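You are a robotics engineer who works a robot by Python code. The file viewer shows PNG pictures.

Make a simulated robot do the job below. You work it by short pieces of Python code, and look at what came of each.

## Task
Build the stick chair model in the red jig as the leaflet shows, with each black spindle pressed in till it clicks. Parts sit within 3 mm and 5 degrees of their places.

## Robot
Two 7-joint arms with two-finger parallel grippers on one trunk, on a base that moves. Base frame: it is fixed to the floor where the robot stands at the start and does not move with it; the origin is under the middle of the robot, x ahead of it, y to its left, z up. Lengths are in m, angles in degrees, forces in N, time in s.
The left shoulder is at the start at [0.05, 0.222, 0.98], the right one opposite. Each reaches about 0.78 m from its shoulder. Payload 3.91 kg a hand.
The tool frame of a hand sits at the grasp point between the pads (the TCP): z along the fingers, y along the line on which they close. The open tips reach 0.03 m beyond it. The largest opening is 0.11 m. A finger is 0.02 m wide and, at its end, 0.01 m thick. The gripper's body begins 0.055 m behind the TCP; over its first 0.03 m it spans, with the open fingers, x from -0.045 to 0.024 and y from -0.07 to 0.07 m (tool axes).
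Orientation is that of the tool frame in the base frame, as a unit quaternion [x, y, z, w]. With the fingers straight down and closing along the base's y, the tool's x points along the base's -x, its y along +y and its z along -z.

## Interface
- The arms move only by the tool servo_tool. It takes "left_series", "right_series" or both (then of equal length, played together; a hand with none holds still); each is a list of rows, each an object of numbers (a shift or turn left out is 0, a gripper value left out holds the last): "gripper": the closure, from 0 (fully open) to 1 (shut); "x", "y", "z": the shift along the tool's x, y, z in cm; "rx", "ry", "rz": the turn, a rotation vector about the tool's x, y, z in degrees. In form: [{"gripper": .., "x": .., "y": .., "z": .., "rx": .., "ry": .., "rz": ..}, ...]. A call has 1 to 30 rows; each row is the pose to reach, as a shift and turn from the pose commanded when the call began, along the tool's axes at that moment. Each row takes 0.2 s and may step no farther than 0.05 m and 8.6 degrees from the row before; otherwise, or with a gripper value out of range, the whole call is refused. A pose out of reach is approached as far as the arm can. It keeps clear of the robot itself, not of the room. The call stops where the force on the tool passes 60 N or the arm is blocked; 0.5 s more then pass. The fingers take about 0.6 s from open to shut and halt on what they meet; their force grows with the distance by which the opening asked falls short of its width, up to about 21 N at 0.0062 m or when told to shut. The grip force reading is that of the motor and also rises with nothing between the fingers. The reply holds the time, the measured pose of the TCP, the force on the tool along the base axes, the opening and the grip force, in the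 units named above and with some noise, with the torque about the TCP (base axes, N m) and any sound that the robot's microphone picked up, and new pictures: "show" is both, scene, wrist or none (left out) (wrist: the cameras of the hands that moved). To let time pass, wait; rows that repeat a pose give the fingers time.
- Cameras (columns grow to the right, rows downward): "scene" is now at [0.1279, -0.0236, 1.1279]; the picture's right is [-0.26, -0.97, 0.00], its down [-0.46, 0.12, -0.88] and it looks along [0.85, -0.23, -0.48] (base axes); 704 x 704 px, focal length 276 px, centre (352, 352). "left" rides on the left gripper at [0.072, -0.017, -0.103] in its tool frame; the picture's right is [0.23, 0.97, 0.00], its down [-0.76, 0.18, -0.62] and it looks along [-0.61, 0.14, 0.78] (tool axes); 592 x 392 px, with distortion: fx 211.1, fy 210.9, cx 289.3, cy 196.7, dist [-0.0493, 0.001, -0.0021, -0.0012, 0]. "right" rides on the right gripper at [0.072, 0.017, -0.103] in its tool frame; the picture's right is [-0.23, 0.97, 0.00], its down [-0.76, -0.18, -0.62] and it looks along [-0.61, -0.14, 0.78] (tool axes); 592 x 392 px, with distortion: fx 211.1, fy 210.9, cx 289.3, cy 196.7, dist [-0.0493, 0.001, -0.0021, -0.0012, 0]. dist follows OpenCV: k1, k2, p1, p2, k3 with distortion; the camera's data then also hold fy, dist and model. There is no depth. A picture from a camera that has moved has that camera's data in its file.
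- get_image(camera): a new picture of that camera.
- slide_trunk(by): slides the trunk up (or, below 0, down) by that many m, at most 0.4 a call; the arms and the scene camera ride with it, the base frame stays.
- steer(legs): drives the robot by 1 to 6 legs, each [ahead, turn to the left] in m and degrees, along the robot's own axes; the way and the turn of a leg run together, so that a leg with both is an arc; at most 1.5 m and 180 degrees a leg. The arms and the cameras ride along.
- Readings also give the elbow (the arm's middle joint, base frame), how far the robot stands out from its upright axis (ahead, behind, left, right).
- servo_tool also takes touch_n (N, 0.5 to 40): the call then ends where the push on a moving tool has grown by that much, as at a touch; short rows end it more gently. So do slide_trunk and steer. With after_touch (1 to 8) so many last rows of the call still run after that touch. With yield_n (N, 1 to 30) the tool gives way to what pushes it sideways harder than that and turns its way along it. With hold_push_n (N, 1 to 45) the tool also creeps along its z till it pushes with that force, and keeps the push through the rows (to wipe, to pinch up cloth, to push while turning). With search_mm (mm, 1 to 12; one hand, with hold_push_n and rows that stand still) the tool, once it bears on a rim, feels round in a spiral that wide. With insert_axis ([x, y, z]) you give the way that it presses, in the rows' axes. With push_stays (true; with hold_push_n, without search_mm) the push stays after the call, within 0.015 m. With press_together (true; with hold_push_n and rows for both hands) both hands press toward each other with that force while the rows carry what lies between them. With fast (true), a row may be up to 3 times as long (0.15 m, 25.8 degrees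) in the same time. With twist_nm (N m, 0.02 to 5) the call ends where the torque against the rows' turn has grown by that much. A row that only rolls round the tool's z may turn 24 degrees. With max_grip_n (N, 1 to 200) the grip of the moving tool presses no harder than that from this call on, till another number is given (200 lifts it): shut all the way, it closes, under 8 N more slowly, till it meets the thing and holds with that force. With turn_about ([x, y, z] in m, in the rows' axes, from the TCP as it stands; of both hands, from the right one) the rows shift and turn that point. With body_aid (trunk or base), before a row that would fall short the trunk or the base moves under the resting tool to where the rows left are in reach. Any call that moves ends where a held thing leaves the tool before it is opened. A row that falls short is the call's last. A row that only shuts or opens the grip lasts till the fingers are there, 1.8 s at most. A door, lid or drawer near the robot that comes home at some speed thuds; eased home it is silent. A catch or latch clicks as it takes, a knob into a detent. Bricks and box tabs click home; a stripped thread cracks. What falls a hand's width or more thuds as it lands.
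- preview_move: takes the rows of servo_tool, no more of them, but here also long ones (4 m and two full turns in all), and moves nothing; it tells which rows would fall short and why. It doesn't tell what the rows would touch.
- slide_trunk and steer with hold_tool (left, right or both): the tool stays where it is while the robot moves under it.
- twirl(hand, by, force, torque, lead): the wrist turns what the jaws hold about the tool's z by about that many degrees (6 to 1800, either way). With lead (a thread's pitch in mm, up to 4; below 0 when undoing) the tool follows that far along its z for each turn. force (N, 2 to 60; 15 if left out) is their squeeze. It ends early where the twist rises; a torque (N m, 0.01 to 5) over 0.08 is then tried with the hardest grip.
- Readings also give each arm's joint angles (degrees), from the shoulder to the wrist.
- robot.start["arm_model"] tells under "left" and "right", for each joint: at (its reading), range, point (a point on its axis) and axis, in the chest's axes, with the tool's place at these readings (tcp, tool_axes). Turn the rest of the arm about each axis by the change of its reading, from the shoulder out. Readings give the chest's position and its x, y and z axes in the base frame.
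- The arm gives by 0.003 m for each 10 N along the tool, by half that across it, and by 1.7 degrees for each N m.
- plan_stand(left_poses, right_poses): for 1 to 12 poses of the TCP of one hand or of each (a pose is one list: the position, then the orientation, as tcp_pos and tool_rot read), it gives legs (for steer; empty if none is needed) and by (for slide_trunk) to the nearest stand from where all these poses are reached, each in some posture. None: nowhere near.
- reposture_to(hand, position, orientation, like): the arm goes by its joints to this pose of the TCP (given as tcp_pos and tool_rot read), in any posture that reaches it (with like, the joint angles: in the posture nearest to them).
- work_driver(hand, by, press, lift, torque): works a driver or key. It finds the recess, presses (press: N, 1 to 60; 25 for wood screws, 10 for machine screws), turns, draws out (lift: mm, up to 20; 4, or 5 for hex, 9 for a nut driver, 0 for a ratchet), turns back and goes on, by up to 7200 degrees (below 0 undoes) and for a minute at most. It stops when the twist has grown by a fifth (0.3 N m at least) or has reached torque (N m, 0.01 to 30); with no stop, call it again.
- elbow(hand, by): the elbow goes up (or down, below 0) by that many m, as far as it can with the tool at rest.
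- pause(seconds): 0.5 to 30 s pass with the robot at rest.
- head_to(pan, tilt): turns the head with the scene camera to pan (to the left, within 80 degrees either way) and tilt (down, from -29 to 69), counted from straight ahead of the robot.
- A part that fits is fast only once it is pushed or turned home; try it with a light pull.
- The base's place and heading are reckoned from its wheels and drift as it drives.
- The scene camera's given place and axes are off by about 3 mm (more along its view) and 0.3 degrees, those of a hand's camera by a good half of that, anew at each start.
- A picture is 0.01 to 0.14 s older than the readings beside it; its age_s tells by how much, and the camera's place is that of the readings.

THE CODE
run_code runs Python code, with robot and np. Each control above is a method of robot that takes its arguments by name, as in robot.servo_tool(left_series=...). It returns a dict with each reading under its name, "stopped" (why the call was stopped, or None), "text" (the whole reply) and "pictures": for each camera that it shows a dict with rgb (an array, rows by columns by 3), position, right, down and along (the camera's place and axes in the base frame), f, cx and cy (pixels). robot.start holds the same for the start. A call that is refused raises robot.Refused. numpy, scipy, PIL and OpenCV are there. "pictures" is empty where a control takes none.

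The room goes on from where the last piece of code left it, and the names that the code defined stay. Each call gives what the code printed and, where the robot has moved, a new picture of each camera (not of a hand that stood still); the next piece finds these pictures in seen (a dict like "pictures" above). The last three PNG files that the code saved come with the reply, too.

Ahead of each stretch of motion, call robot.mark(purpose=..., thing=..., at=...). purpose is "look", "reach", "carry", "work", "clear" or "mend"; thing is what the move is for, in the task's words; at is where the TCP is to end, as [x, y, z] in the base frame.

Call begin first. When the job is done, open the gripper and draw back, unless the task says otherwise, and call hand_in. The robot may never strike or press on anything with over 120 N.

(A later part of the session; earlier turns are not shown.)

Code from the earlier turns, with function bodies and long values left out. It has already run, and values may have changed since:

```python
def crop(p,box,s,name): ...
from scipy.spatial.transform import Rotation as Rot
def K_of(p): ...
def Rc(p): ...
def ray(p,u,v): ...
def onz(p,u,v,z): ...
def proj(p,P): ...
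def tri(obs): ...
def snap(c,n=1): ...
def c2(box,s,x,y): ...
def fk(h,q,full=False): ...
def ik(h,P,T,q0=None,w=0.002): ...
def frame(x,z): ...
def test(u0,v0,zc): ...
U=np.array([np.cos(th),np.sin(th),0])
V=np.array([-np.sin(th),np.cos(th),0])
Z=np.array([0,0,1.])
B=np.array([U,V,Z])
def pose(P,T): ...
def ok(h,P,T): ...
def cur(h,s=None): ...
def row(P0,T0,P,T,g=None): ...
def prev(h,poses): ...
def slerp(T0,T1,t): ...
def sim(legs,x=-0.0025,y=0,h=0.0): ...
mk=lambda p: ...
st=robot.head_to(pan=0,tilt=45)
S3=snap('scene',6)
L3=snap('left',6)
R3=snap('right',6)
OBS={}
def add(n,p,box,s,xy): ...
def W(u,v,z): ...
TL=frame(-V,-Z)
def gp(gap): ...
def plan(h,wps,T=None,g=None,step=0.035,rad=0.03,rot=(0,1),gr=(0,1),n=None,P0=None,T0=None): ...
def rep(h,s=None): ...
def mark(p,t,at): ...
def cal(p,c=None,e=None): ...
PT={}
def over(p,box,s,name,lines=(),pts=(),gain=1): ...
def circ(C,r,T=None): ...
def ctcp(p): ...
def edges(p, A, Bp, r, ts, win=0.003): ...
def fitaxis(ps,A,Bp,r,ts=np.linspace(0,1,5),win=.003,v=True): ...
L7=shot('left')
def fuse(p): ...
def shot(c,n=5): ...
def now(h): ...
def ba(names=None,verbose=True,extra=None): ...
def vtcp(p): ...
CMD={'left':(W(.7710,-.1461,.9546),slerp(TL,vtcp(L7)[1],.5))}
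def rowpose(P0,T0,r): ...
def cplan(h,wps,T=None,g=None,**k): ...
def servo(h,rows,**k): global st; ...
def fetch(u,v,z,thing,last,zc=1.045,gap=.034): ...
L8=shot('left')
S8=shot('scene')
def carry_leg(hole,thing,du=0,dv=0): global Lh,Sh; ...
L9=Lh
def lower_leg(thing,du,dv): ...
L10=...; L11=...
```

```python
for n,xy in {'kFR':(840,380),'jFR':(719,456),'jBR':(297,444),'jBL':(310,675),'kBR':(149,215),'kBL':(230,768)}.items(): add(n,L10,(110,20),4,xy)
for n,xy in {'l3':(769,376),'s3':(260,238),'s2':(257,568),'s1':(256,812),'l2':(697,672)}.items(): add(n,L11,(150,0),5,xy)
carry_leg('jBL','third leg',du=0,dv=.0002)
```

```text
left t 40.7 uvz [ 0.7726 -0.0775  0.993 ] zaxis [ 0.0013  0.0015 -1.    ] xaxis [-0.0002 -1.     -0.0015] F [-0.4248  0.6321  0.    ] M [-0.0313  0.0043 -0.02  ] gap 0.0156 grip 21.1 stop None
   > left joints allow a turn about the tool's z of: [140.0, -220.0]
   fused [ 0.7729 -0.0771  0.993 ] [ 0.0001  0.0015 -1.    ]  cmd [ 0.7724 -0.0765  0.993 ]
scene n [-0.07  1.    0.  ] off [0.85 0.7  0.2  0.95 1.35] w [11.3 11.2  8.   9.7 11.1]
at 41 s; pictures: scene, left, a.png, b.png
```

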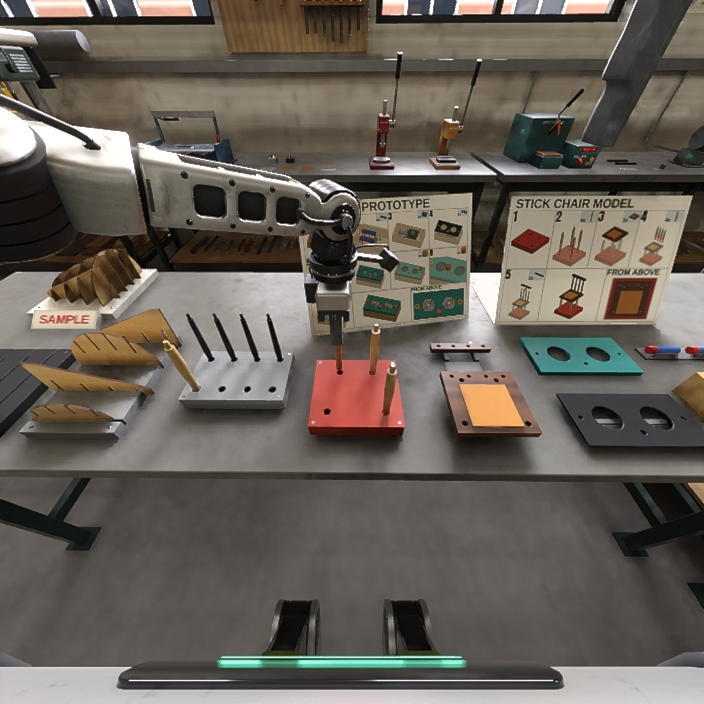

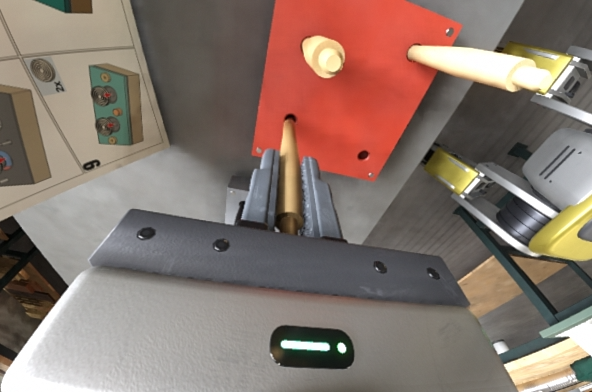

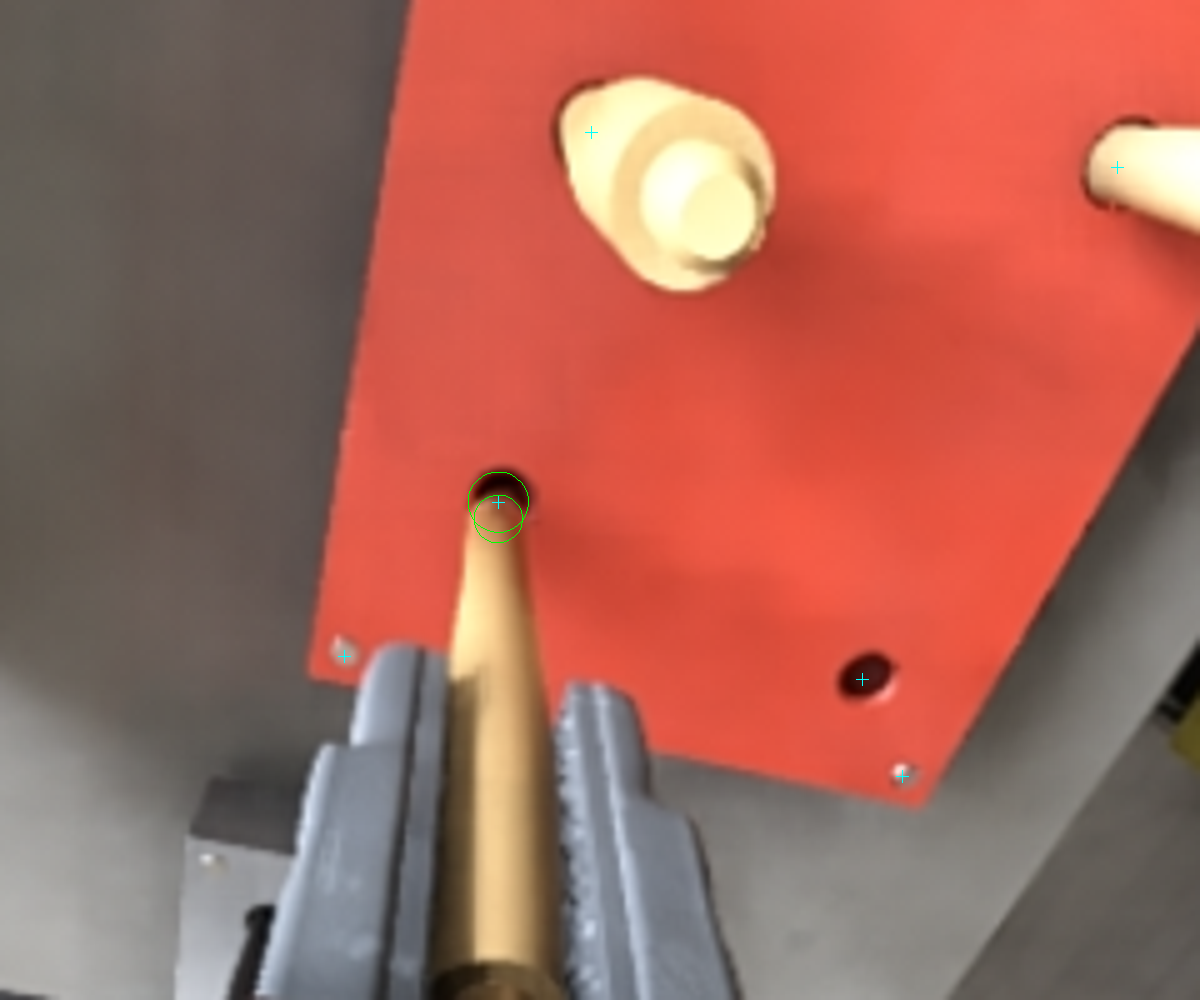

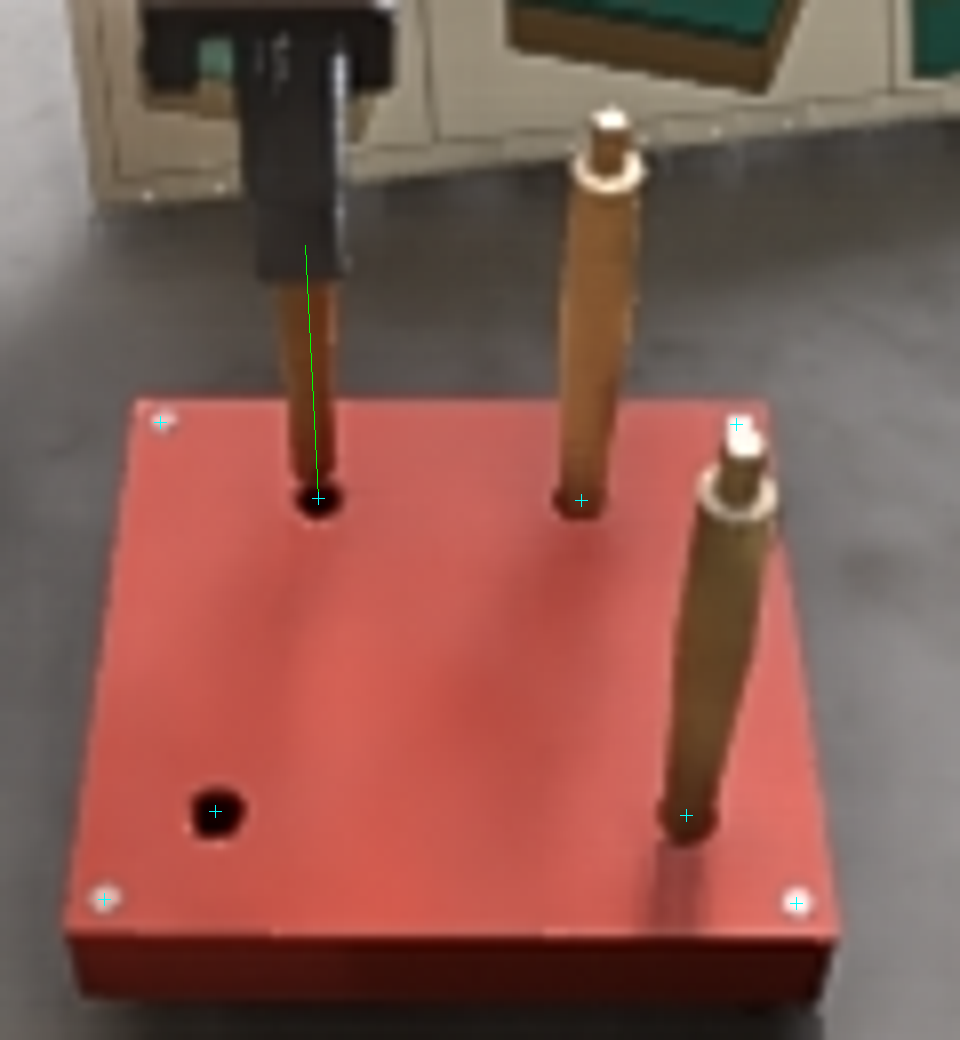

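```python
L12=Lh;S12=Sh
for n,xy in {'jBL':(502,500),'kBL':(344,652),'jFL':(867,678),'kFL':(905,774)}.items(): add(n,L12,(190,20),5,xy)
if lower_leg('third leg',-.0007,-.0007):
    L13=shot('left')
    fetch(.7295,.2040,.955,'fourth leg','third leg',zc=1.05)
    L14=shot('left');over(L14,(150,0,430,260),4,'c.png',pts=[PT[n] for n in PT if n[0] in 'lsr'])
    if .014<st['left_finger_gap']<.017: carry_leg('jFL','fourth leg',du=0,dv=0)
```

```text
left t 43.4 uvz [ 0.7713 -0.0774  0.956 ] zaxis [ 0.0013  0.0015 -1.    ] xaxis [-0.0002 -1.     -0.0015] F [0.0851 0.6267 0.7   ] M [ 0.0271 -0.0356  0.    ] gap 0.0156 grip 20.9 stop stopped in row 10 (left hand): the force on the tool changed by as much as was asked; the commanded pose now lies on the row's line, as far along as the tool got
   > left joints allow a turn about the tool's z of: [140.0, -210.0]
   > stopped in row 10 (left hand): the force on the tool changed by as much as was asked; the commanded pose now lies on the row's line, as far along as the tool got
   fused [ 0.7713 -0.0773  0.9559] [ 0.0006  0.001  -1.    ]  cmd [ 0.7717 -0.0772  0.956 ]
left t 43.9 uvz [ 0.7712 -0.0775  0.9559] zaxis [ 0.0013  0.0015 -1.    ] xaxis [-0.0002 -1.     -0.0015] F [ 0.2151 -0.0611 -0.3   ] M [0.0098 0.0019 0.    ] gap 0.0343 grip 0.0 stop None
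   > left_mean force: [0.04, 0.54, 0.01]
   > right_mean force: [0.07, 0.24, -0.04]
   > left joints allow a turn about the tool's z of: [140.0, -210.0]
   fused [ 0.7712 -0.0774  0.9558] [ 0.0007  0.0011 -1.    ]  cmd [ 0.7717 -0.0772  0.956 ]
left t 48.8 uvz [0.7297 0.2039 0.9544] zaxis [ 0.0013  0.0015 -1.    ] xaxis [-0.0002 -1.     -0.0015] F [0.5764 0.7195 0.2   ] M [0.0141 0.0332 0.04  ] gap 0.0156 grip 21.0 stop None
   > left joints allow a turn about the tool's z of: [120.0, -220.0]
   fused [0.7293 0.2035 0.9542] [-0.0004  0.0016 -1.    ]  cmd [0.7295 0.204  0.955 ]
left t 52.2 uvz [ 0.6764 -0.0566  0.9914] zaxis [ 0.0018 -0.0041 -1.    ] xaxis [-0.0002 -1.      0.0041] F [-0.1594 -0.2337  0.5   ] M [ 0.008   0.0117 -0.02  ] gap 0.0156 grip 21.1 stop None
   > left joints allow a turn about the tool's z of: [160.0, -210.0]
   fused [ 0.6762 -0.0562  0.9912] [ 0.0004 -0.0038 -1.    ]  cmd [ 0.6779 -0.0558  0.993 ]
scene n [-0.16  0.99  0.  ] off [0.75 1.15 1.15 1.65 0.85] w [11.3 10.5 11.3 11.7 14.7]
at 52 s; pictures: scene, left, c.png, a.png, b.png
```

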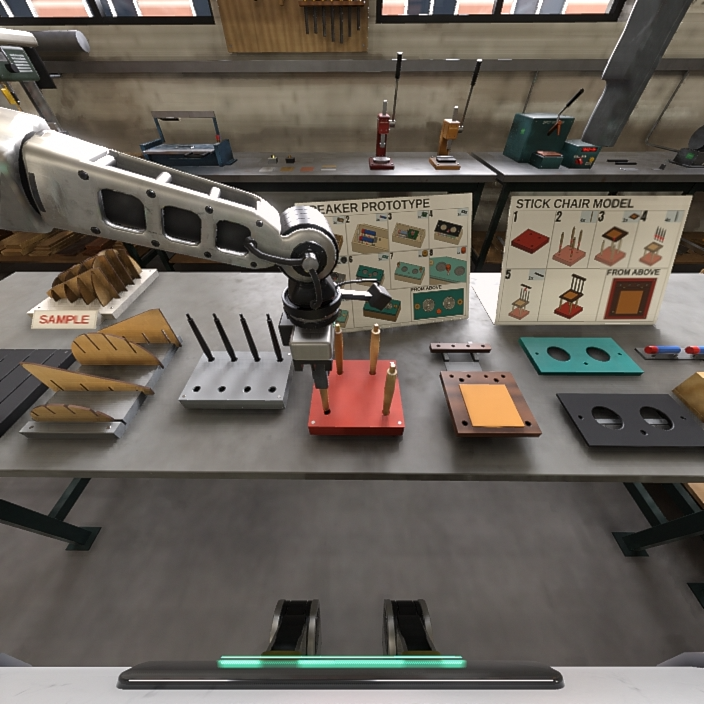

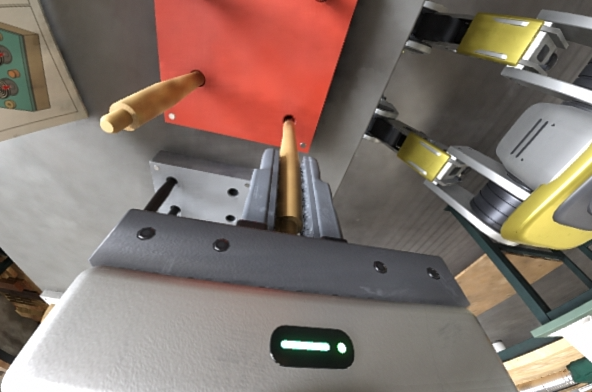

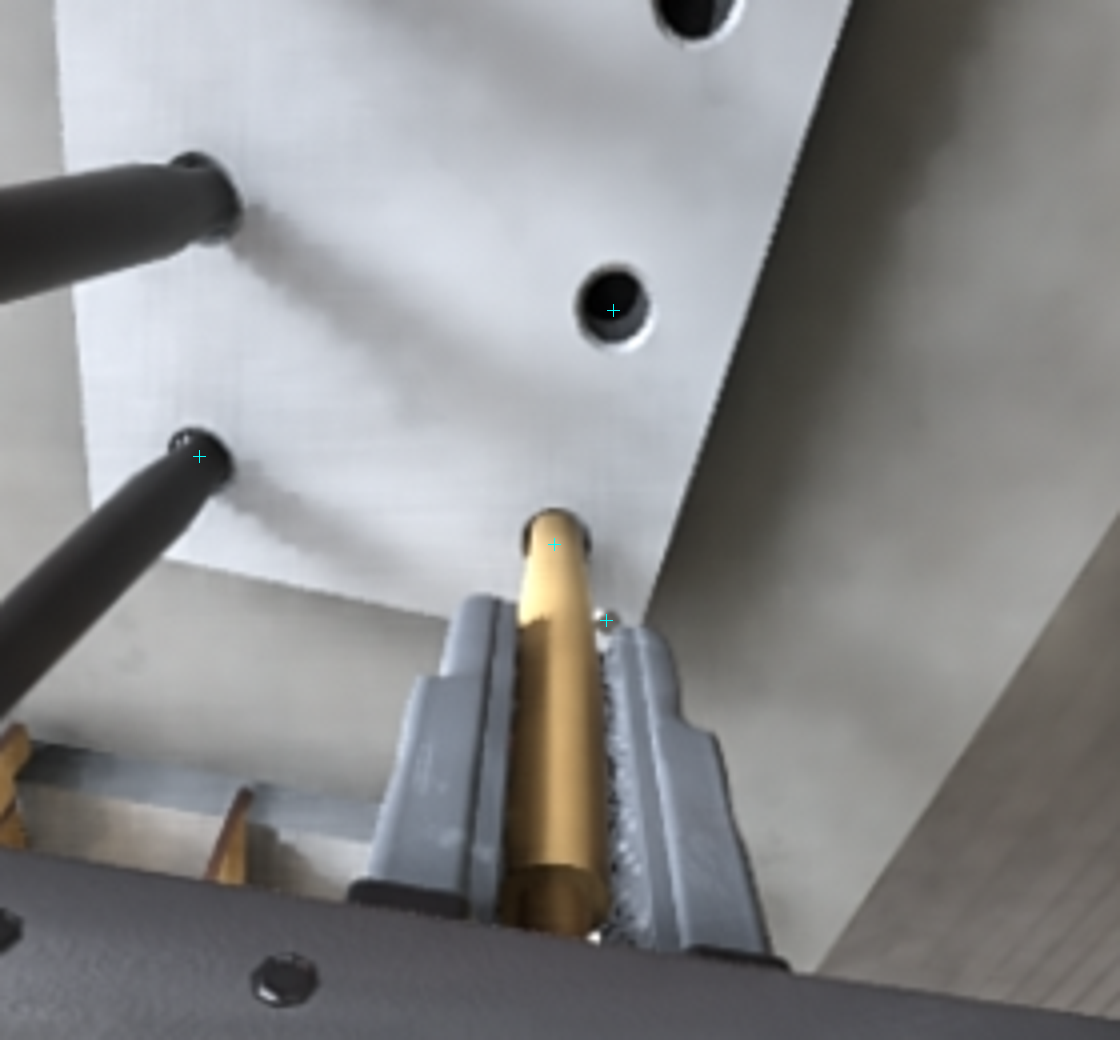

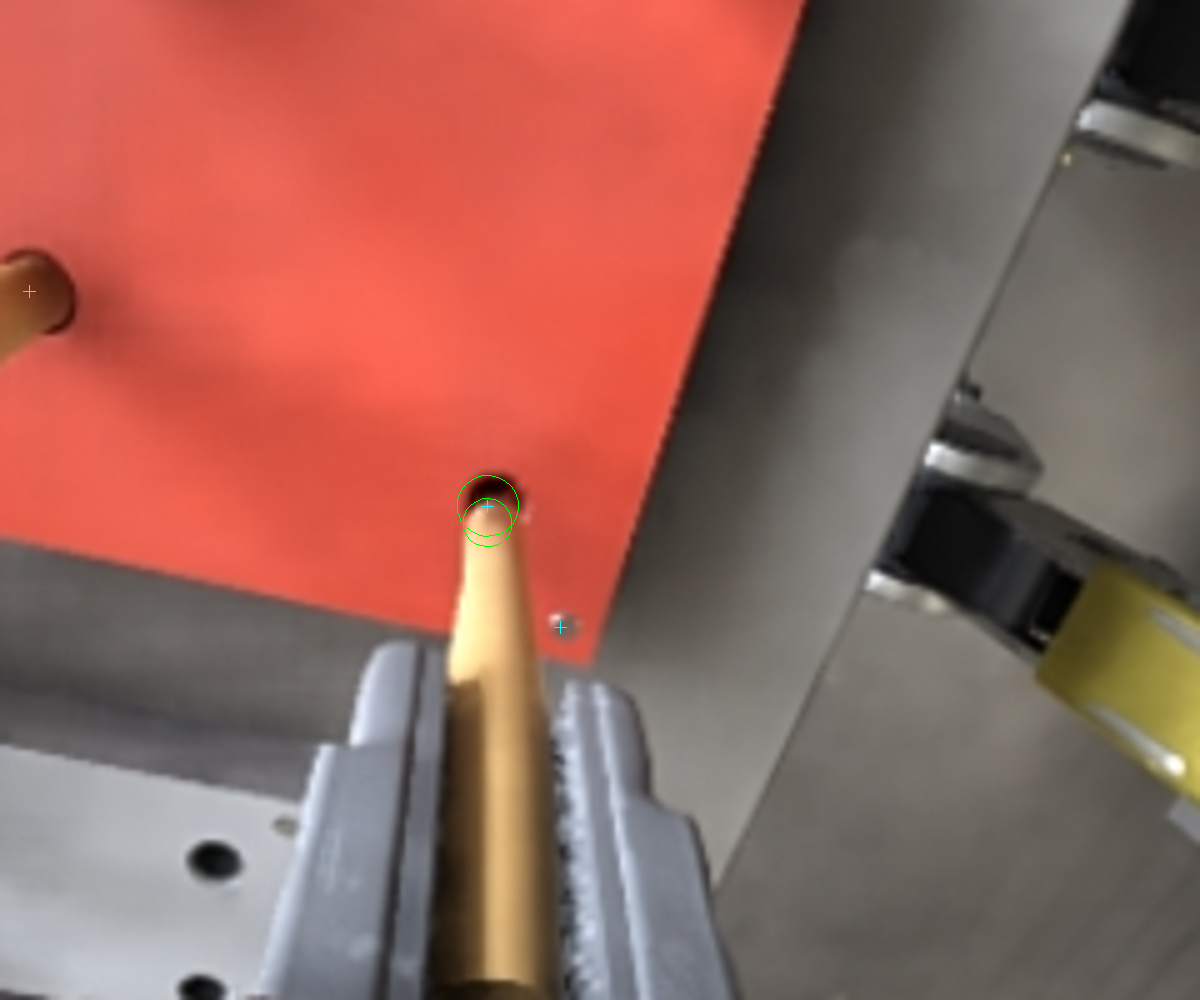

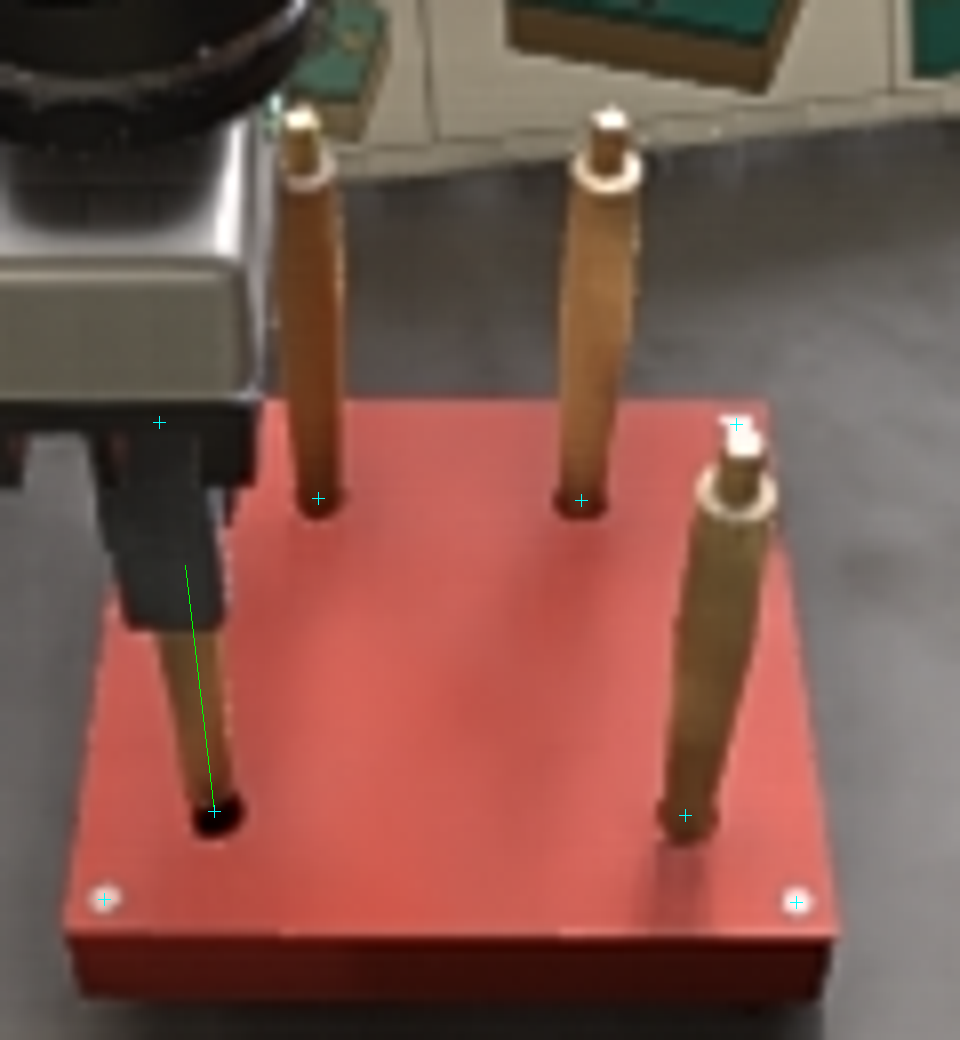

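```python
L15=Lh
for n,xy in {'l2':(614,308),'s2':(202,197),'s1':(201,460),'l1':(556,542),'rkFL':(605,621)}.items(): add(n,L14,(150,0),4,xy)
for n,xy in {'jFL':(494,505),'kFL':(564,626),'l4':(215,863),'rkFR':(286,826),'jBL':(34,293)}.items(): add(n,L15,(190,20),5,xy)
if lower_leg('fourth leg',-.0002,-.001):
    mark('clear','fourth leg',CMD['left'][0])
    servo('left',[{'gripper':gp(.03)}])
    P=CMD['left'][0];tgt=W(.808,.054,1.04);mark('reach','first black spindle',tgt)
    servo('left',cplan('left',[P+Z*(1.055-P[2]),W(.808,.054,1.055),tgt],TL,rad=.02,step=.03))
    L16=shot('left');S16=shot('scene');R16=shot('right')
    over(L16,(190,0,430,220),5,'a.png',pts=[PT[n] for n in PT if n[0] in 'lsrSk'])
    over(S16,(300,310,550,445),6,'b.png',pts=[PT[n]+Z*.128 for n in PT if n[0] in 'j'])
    over(R16,(240,50,470,180),6.5,'c.png',pts=[PT[n]+Z*.128 for n in PT if n[0] in 'j'])
```

```text
left t 54.8 uvz [ 0.6771 -0.0577  0.9546] zaxis [-0.001  -0.0044 -1.    ] xaxis [ 0.0013 -1.      0.0044] F [-0.2097  0.571   1.    ] M [0.0319 0.0467 0.02  ] gap 0.0156 grip 20.8 stop stopped in row 10 (left hand): the force on the tool changed by as much as was asked; the commanded pose now lies on the row's line, as far along as the tool got
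   > left joints allow a turn about the tool's z of: [160.0, -200.0]
   > stopped in row 10 (left hand): the force on the tool changed by as much as was asked; the commanded pose now lies on the row's line, as far along as the tool got
   fused [ 0.677  -0.058   0.9544] [-0.0014 -0.0041 -1.    ]  cmd [ 0.6777 -0.0568  0.9543]
left t 55.4 uvz [ 0.6772 -0.0577  0.9545] zaxis [-0.001  -0.0044 -1.    ] xaxis [ 0.0013 -1.      0.0044] F [ 0.7304  0.4433 -0.3   ] M [-0.008  -0.0117  0.02  ] gap 0.0303 grip 0.1 stop None
   > left_mean force: [-0.07, 0.24, 0.3]
   > right_mean force: [0.15, 0.03, -0.2]
   > left joints allow a turn about the tool's z of: [160.0, -200.0]
   fused [ 0.6772 -0.0579  0.9543] [-0.0016 -0.0041 -1.    ]  cmd [ 0.6777 -0.0568  0.9543]
left t 58.2 uvz [0.8089 0.0546 1.0406] zaxis [-0.0026 -0.0031 -1.    ] xaxis [-0.0017 -1.      0.0031] F [ 0.0557 -0.2948  0.2   ] M [-0.0295 -0.0056  0.    ] gap 0.0303 grip 0.0 stop None
   > left joints allow a turn about the tool's z of: [120.0, -230.0]
   fused [0.809  0.0548 1.0397] [-0.0036 -0.003  -1.    ]  cmd [0.808 0.054 1.04 ]
at 58 s; pictures: scene, left, a.png, b.png, c.png
```

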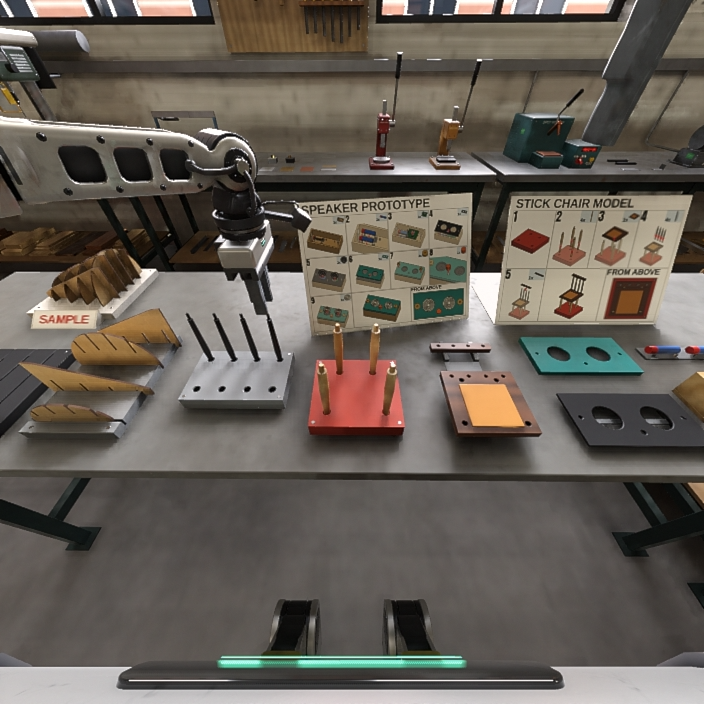

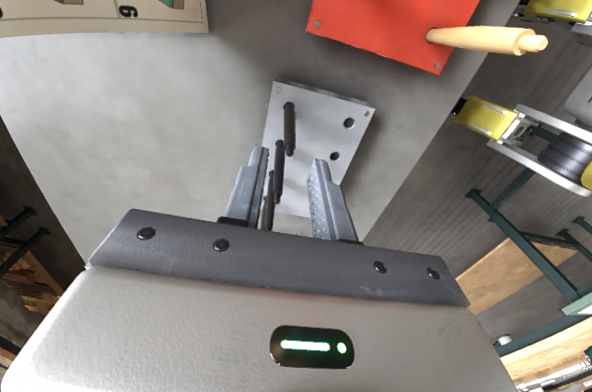

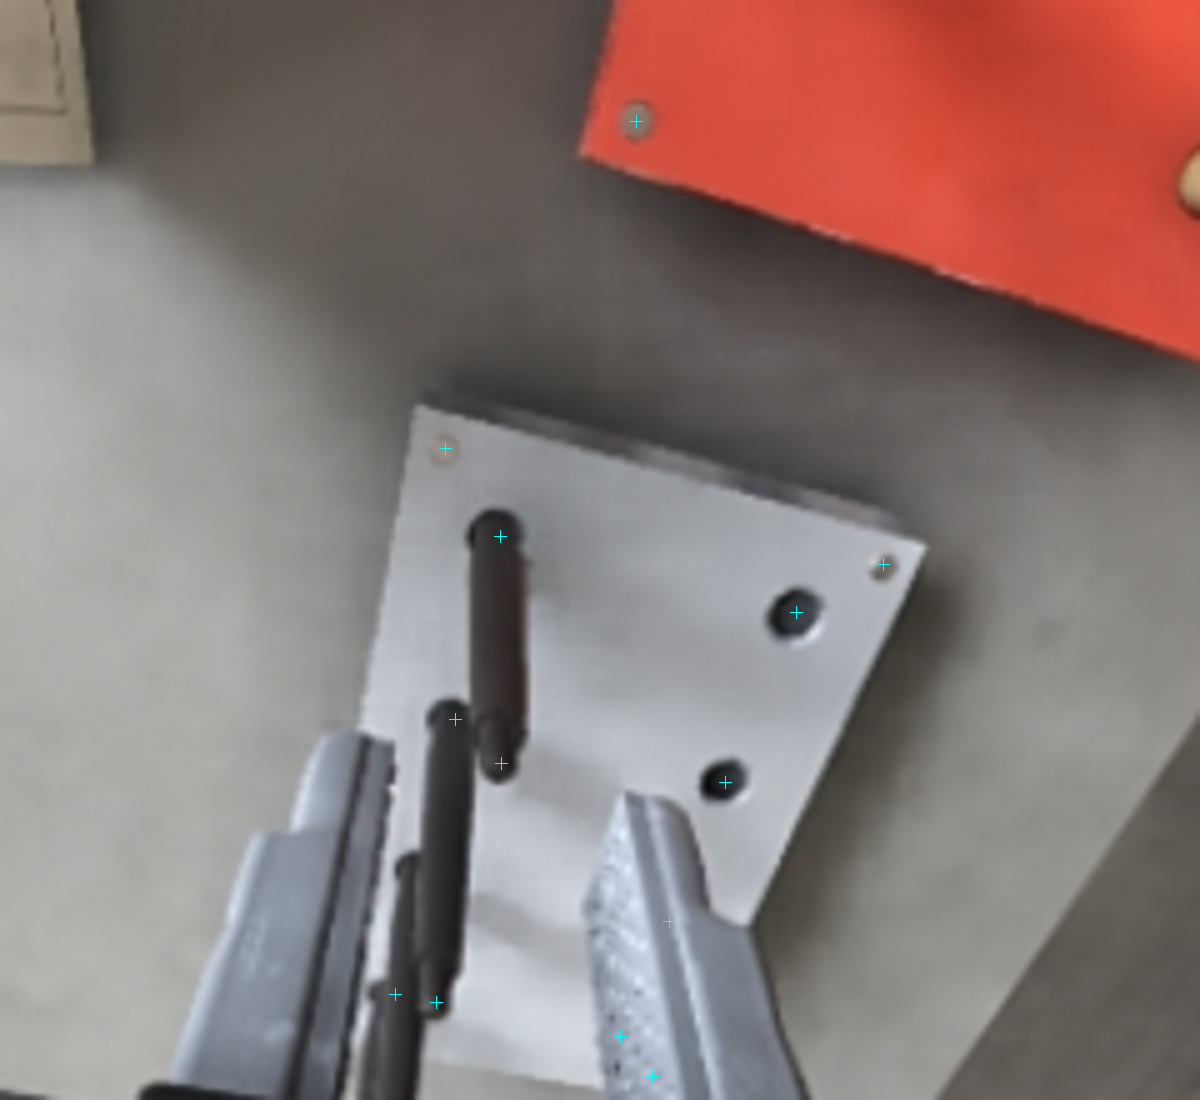

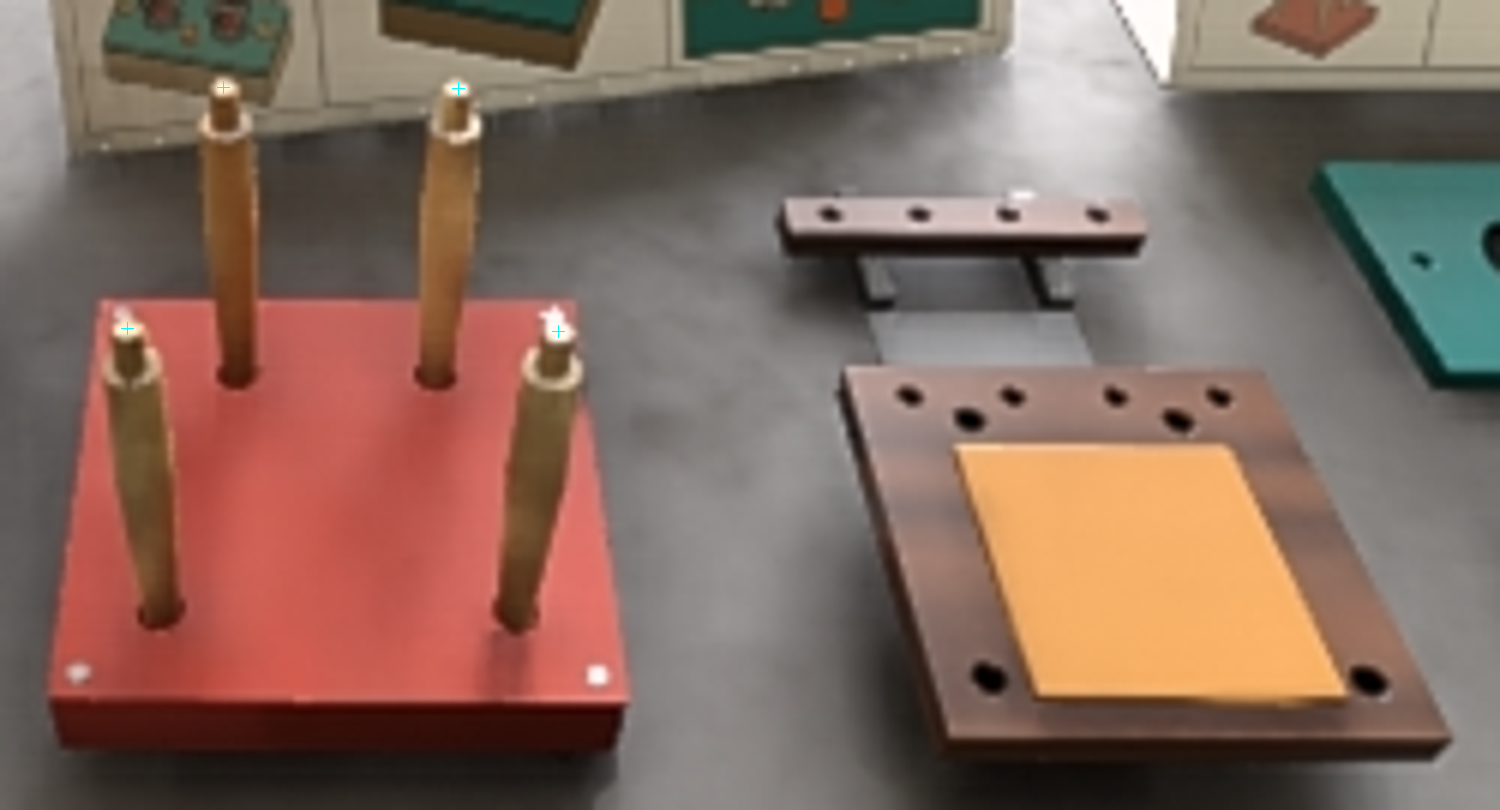

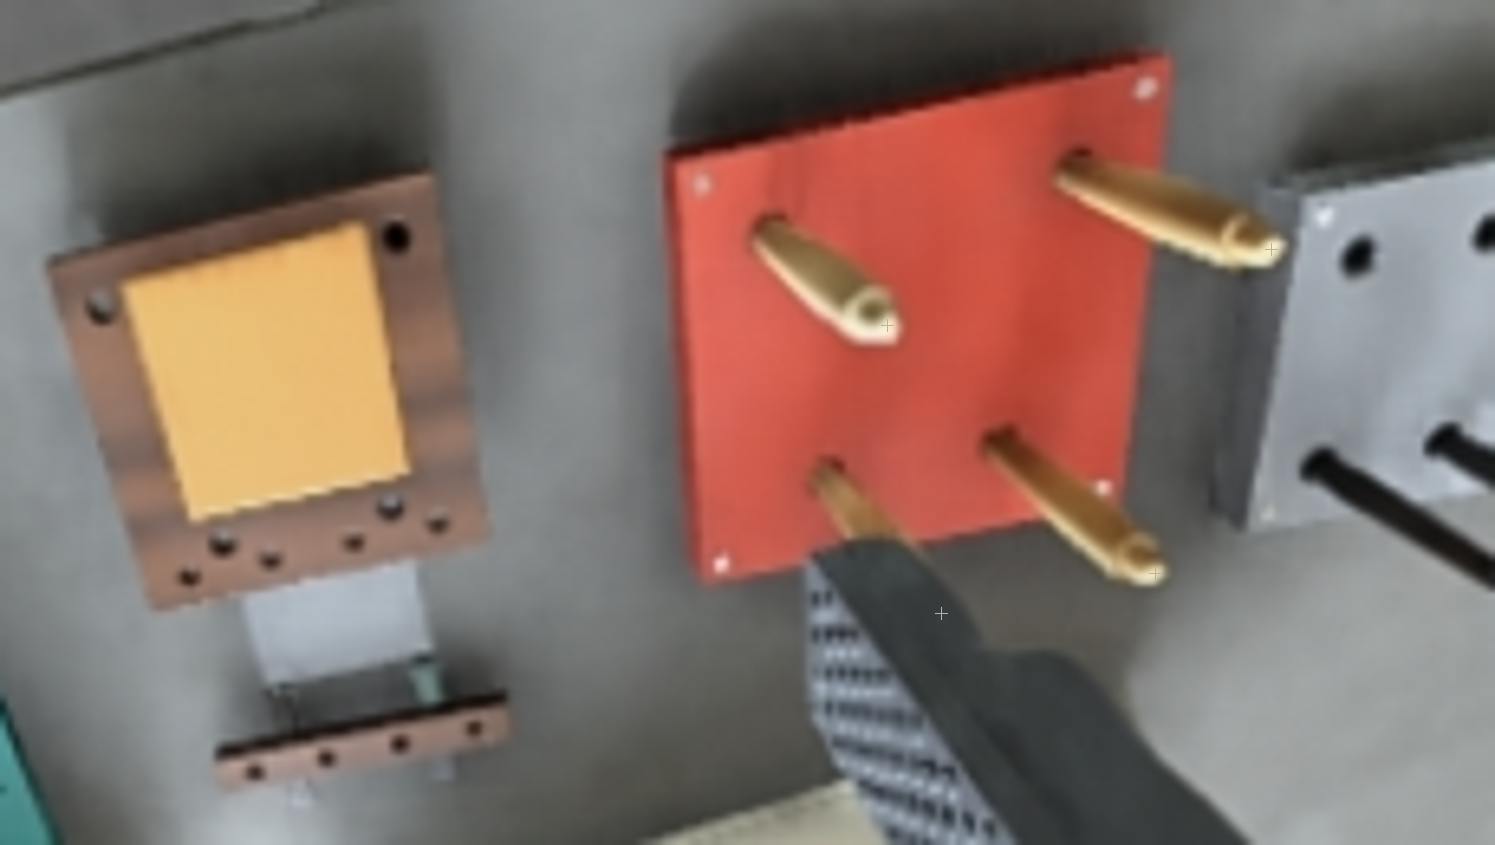

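```python
for n,xy in {'kBL':(636,121),'rkBR':(445,449),'rkFR':(883,566),'l4':(796,615),'l3':(724,781),'s4':(496,536),'s3':(450,721),'S4':(499,768),'S3':(434,1007)}.items(): add(n,L16,(190,0),5,xy)
D={'aFL':((404,792),(397,238)),'aFR':((973,796),(101,306)),'aBL':((374,404),(390,505)),'aBR':((688,406),(223,542)),
'h1':((285,369),(437,522)),'h2':((439,369),(354,541)),'h3':((593,370),(271,559)),'h4':((749,371),(189,577)),
'cFL':((342,881),(433,173)),'cFR':((1099,884),(47,264)),'cBL':((186,324),(493,537)),'cBR':((815,328),(155,611)),
'pFL':((477,820),(363,222)),'pFR':((942,821),(123,286)),'pBL':((351,441),(409,471)),'pBR':((764,442),(191,521)),
'r1':((166,96),(475,729)),'r2':((299,97),(400,744)),'r3':((433,97),(327,758)),'r4':((567,98),(255,772))}
for n,(a,b) in D.items(): add(n,S3,(420,335),9,a);add(n,R3,(240,50),6.5,b)
pp={n:tri([(cal(o[0]),o[1],o[2]) for o in OBS[n]])[0] for n in D}
over(L3,(80,0,180,115),10,'a.png')
print({n:B@x for n,x in pp.items()})
```

```text
{'aFL': array([ 0.645 , -0.2954,  0.8831]), 'aFR': array([ 0.6428, -0.4026,  0.8844]), 'aBL': array([ 0.7382, -0.3162,  0.8839]), 'aBR': array([ 0.7375, -0.3836,  0.8843]), 'h1': array([ 0.7492, -0.2997,  0.8829]), 'h2': array([ 0.7491, -0.3333,  0.8832]), 'h3': array([ 0.7489, -0.3672,  0.883 ]), 'h4': array([ 0.7485, -0.4012,  0.8831]), 'cFL': array([ 0.6279, -0.2794,  0.8808]), 'cFR': array([ 0.6246, -0.4167,  0.8851]), 'cBL': array([ 0.7586, -0.2792,  0.8871]), 'cBR': array([ 0.758 , -0.4181,  0.8866]), 'pFL': array([ 0.6368, -0.3057,  0.8868]), 'pFR': array([ 0.6374, -0.393 ,  0.8857]), 'pBL': array([ 0.7254, -0.3065,  0.8876]), 'pBR': array([ 0.7246, -0.3929,  0.8886]), 'r1': array([ 0.8528, -0.3   ,  0.8666]), 'r2': array([ 0.8532, -0.3342,  0.8657]), 'r3': array([ 0.8523, -0.3678,  0.8665]), 'r4': array([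 0.8517, -0.4014,  0.8667])}
at 58 s; pictures: a.png
```

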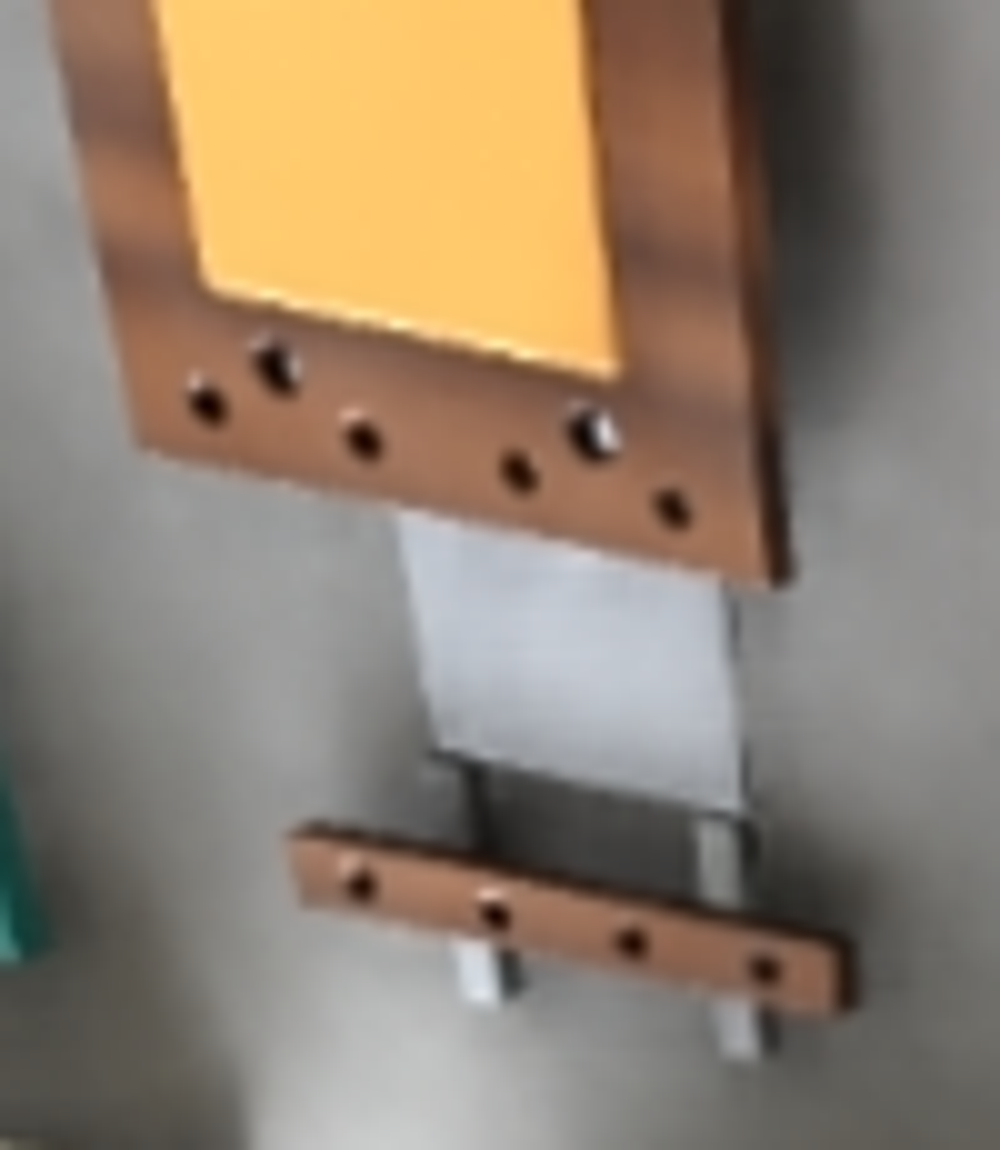

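```python
for n,xy in {'h1':(673,508),'h2':(519,471),'h3':(362,436),'h4':(207,400),'aBL':(593,431),'aBR':(275,362),'cBL':(764,586),'cBR':(138,441),'pBL':(618,381),'pBR':(204,288),'r1':(765,968),'r2':(631,942),'r3':(494,910),'r4':(360,882)}.items(): add(n,L3,(80,0),10,xy)
GROUPS=[['jFL','jFR','jBL','jBR'],['kFL','kFR','kBL','kBR'],['l1','l2','l3','l4','s1','s2','s3','s4'],['rkBR','rkFR','rkFL'],['aFL','aFR','aBL','aBR','h1','h2','h3','h4','cFL','cFR','cBL','cBR'],['pFL','pFR','pBL','pBR'],['r1','r2','r3','r4']]
import time;t=time.time();ba();print(time.time()-t)
over(S16,(400,400,600,500),7,'a.png',lines=[[W(.575,-.2,.838),W(.575,-.55,.838)]])
for sx,q0 in [(-1,[-30,20,-20,120,-70,-30,-20])]:
    Ts=frame(V*sx,U);C=np.array(st['chest axes']);c0=np.array(st['chest position'])
    for p in [(.53,-.349,.93),(.56,-.349,.88),(.62,-.349,.877),(.62,-.349,1.0),(.655,-.11,1.02),(.655,-.11,.99),(.61,-.11,.99)]:
        q,e,er,pts=ik('right',C@(W(*p)-c0),C@Ts,q0,w=1e-5);print(p,q.round(0),round(e,4),pts[3])
```

```text
scene [ 2.6009 -1.6359 -1.3297 -0.2329 -0.1204  0.1621]
left [ 0.221  -3.5793 -0.1072 -0.1877  0.0558  0.0364]
right [ 2.3317  0.4292 -2.3739  0.2    -0.0408  0.0898]
rms 0.733121711340736
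jFL [ 0.6776 -0.0562  0.8677] [0.6 0.6 1.8] 7
jFR [ 0.6762 -0.1641  0.8677] [0.7 0.6 1.8] 7
jBL [ 0.7723 -0.0769  0.8676] [0.6 0.6 1.8] 7
jBR [ 0.7712 -0.1452  0.8677] [0.6 0.6 1.8] 7
kFL [ 0.6554 -0.0328  0.8673] [0.6 0.6 1.8] 8
kFR [ 0.6541 -0.1869  0.8673] [0.7 0.7 1.8] 7
kBL [ 0.7994 -0.0337  0.8674] [0.6 0.6 1.8] 7
kBR [ 0.798  -0.1881  0.8674] [0.7 0.7 1.8] 6
rkBR [0.825  0.0367 0.8676] [0.6 0.6 1.8] 7
rkFR [0.7111 0.0376 0.8676] [0.6 0.6 1.8] 8
rkFL [0.713  0.2218 0.8675] [0.7 0.8 1.8] 4
L1 [0.7294 0.2041 0.9956] [0.8 0.9 1.9] 3
L2 [0.7291 0.1542 0.9949] [0.8 0.8 1.9] 3
L3 [0.7282 0.104  0.996 ] [0.7 0.7 1.8] 4
L4 [0.7281 0.0541 0.9951] [0.7 0.6 1.8] 4
S1 [0.8085 0.2032 0.9918] [1.  0.9 1.9] 3
S2 [0.8088 0.154  0.9906] [0.9 0.8 1.9] 3
S3 [0.8087 0.1042 0.9901] [0.7 0.7 1.8] 5
S4 [0.8082 0.054  0.9905] [0.7 0.6 1.8] 5
l1 [0.7295 0.2049 0.868 ] [0.7 0.7 1.8] 4
l2 [0.7293 0.1549 0.868 ] [0.7 0.7 1.8] 5
l3 [0.7291 0.1046 0.868 ] [0.7 0.6 1.8] 6
l4 [0.7285 0.0542 0.868 ] [0.6 0.6 1.8] 8
s1 [0.8098 0.2038 0.8681] [0.7 0.7 1.8] 6
s3 [0.8084 0.1036 0.868 ] [0.7 0.6 1.8] 8
s4 [0.8078 0.0535 0.868 ] [0.6 0.6 1.8] 7
s2 [0.809  0.1536 0.868 ] [0.7 0.7 1.8] 4
aFL [ 0.645  -0.2957  0.8821] [0.8 0.8 1.9] 2
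aFR [ 0.6435 -0.4034  0.8821] [0.9 1.  1.9] 2
aBL [ 0.7388 -0.3162  0.8821] [0.8 0.9 1.9] 3
aBR [ 0.7382 -0.3842  0.8821] [0.9 1.  1.9] 3
h1 [ 0.7498 -0.2998  0.882 ] [0.8 0.9 1.9] 3
h2 [ 0.7494 -0.3335  0.8821] [0.8 0.9 1.9] 3
h3 [ 0.749  -0.3675  0.8821] [0.8 1.  1.9] 3
h4 [ 0.7484 -0.4015  0.8821] [0.9 1.  1.9] 3
cFL [ 0.6271 -0.2793  0.882 ] [0.9 0.8 1.9] 2
cFR [ 0.6253 -0.4182  0.8821] [0.9 1.  1.9] 2
cBL [ 0.7617 -0.2805  0.8821] [0.8 0.9 1.9] 3
cBR [ 0.7597 -0.4199  0.8821] [0.9 1.1 1.9] 3
pFL [ 0.6371 -0.3062  0.8851] [0.8 0.9 2. ] 2
pFR [ 0.6372 -0.3933  0.8851] [0.9 1.  2. ] 2
pBL [ 0.7269 -0.307   0.8851] [0.8 0.9 2. ] 3
pBR [ 0.726  -0.3945  0.8851] [0.9 1.  2. ] 3
r1 [ 0.8546 -0.3009  0.8636] [0.9 1.  2.1] 3
r2 [ 0.8547 -0.3348  0.8636] [1.  1.  2.1] 3
r3 [ 0.8541 -0.3688  0.8636] [1.  1.1 2.1] 3
r4 [ 0.8538 -0.4026  0.8636] [1.  1.1 2.1] 3
2.039097785949707
(0.53, -0.349, 0.93) [ -56.   53.  -22.  137. -100.  -56.   27.] 0.0 [-0.0937 -0.454  -0.1208]
(0.56, -0.349, 0.88) [ -45.   45.  -24.  126. -102.  -49.   32.] 0.0 [-0.0923 -0.4253 -0.1659]
(0.62, -0.349, 0.877) [-38.  32. -15. 122. -99. -31.  27.] 0.0 [-0.0916 -0.3741 -0.2141]
(0.62, -0.349, 1.0) [-32.  60. -22. 144. -69. -55.  10.] 0.0029 [-0.0174 -0.4764 -0.1408]
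(0.655, -0.11, 1.02) [ -5.   1. -55. 126. -72. -59. -39.] 0.0 [ 0.0354 -0.2111 -0.2978]
(0.655, -0.11, 0.99) [-10.   1. -52. 123. -77. -53. -33.] 0.0 [ 0.0094 -0.2095 -0.2953]
(0.61, -0.11, 0.99) [-17.   3. -57. 126. -85. -54. -30.] 0.0 [-0.0287 -0.2191 -0.2877]
at 58 s; pictures: a.png
```

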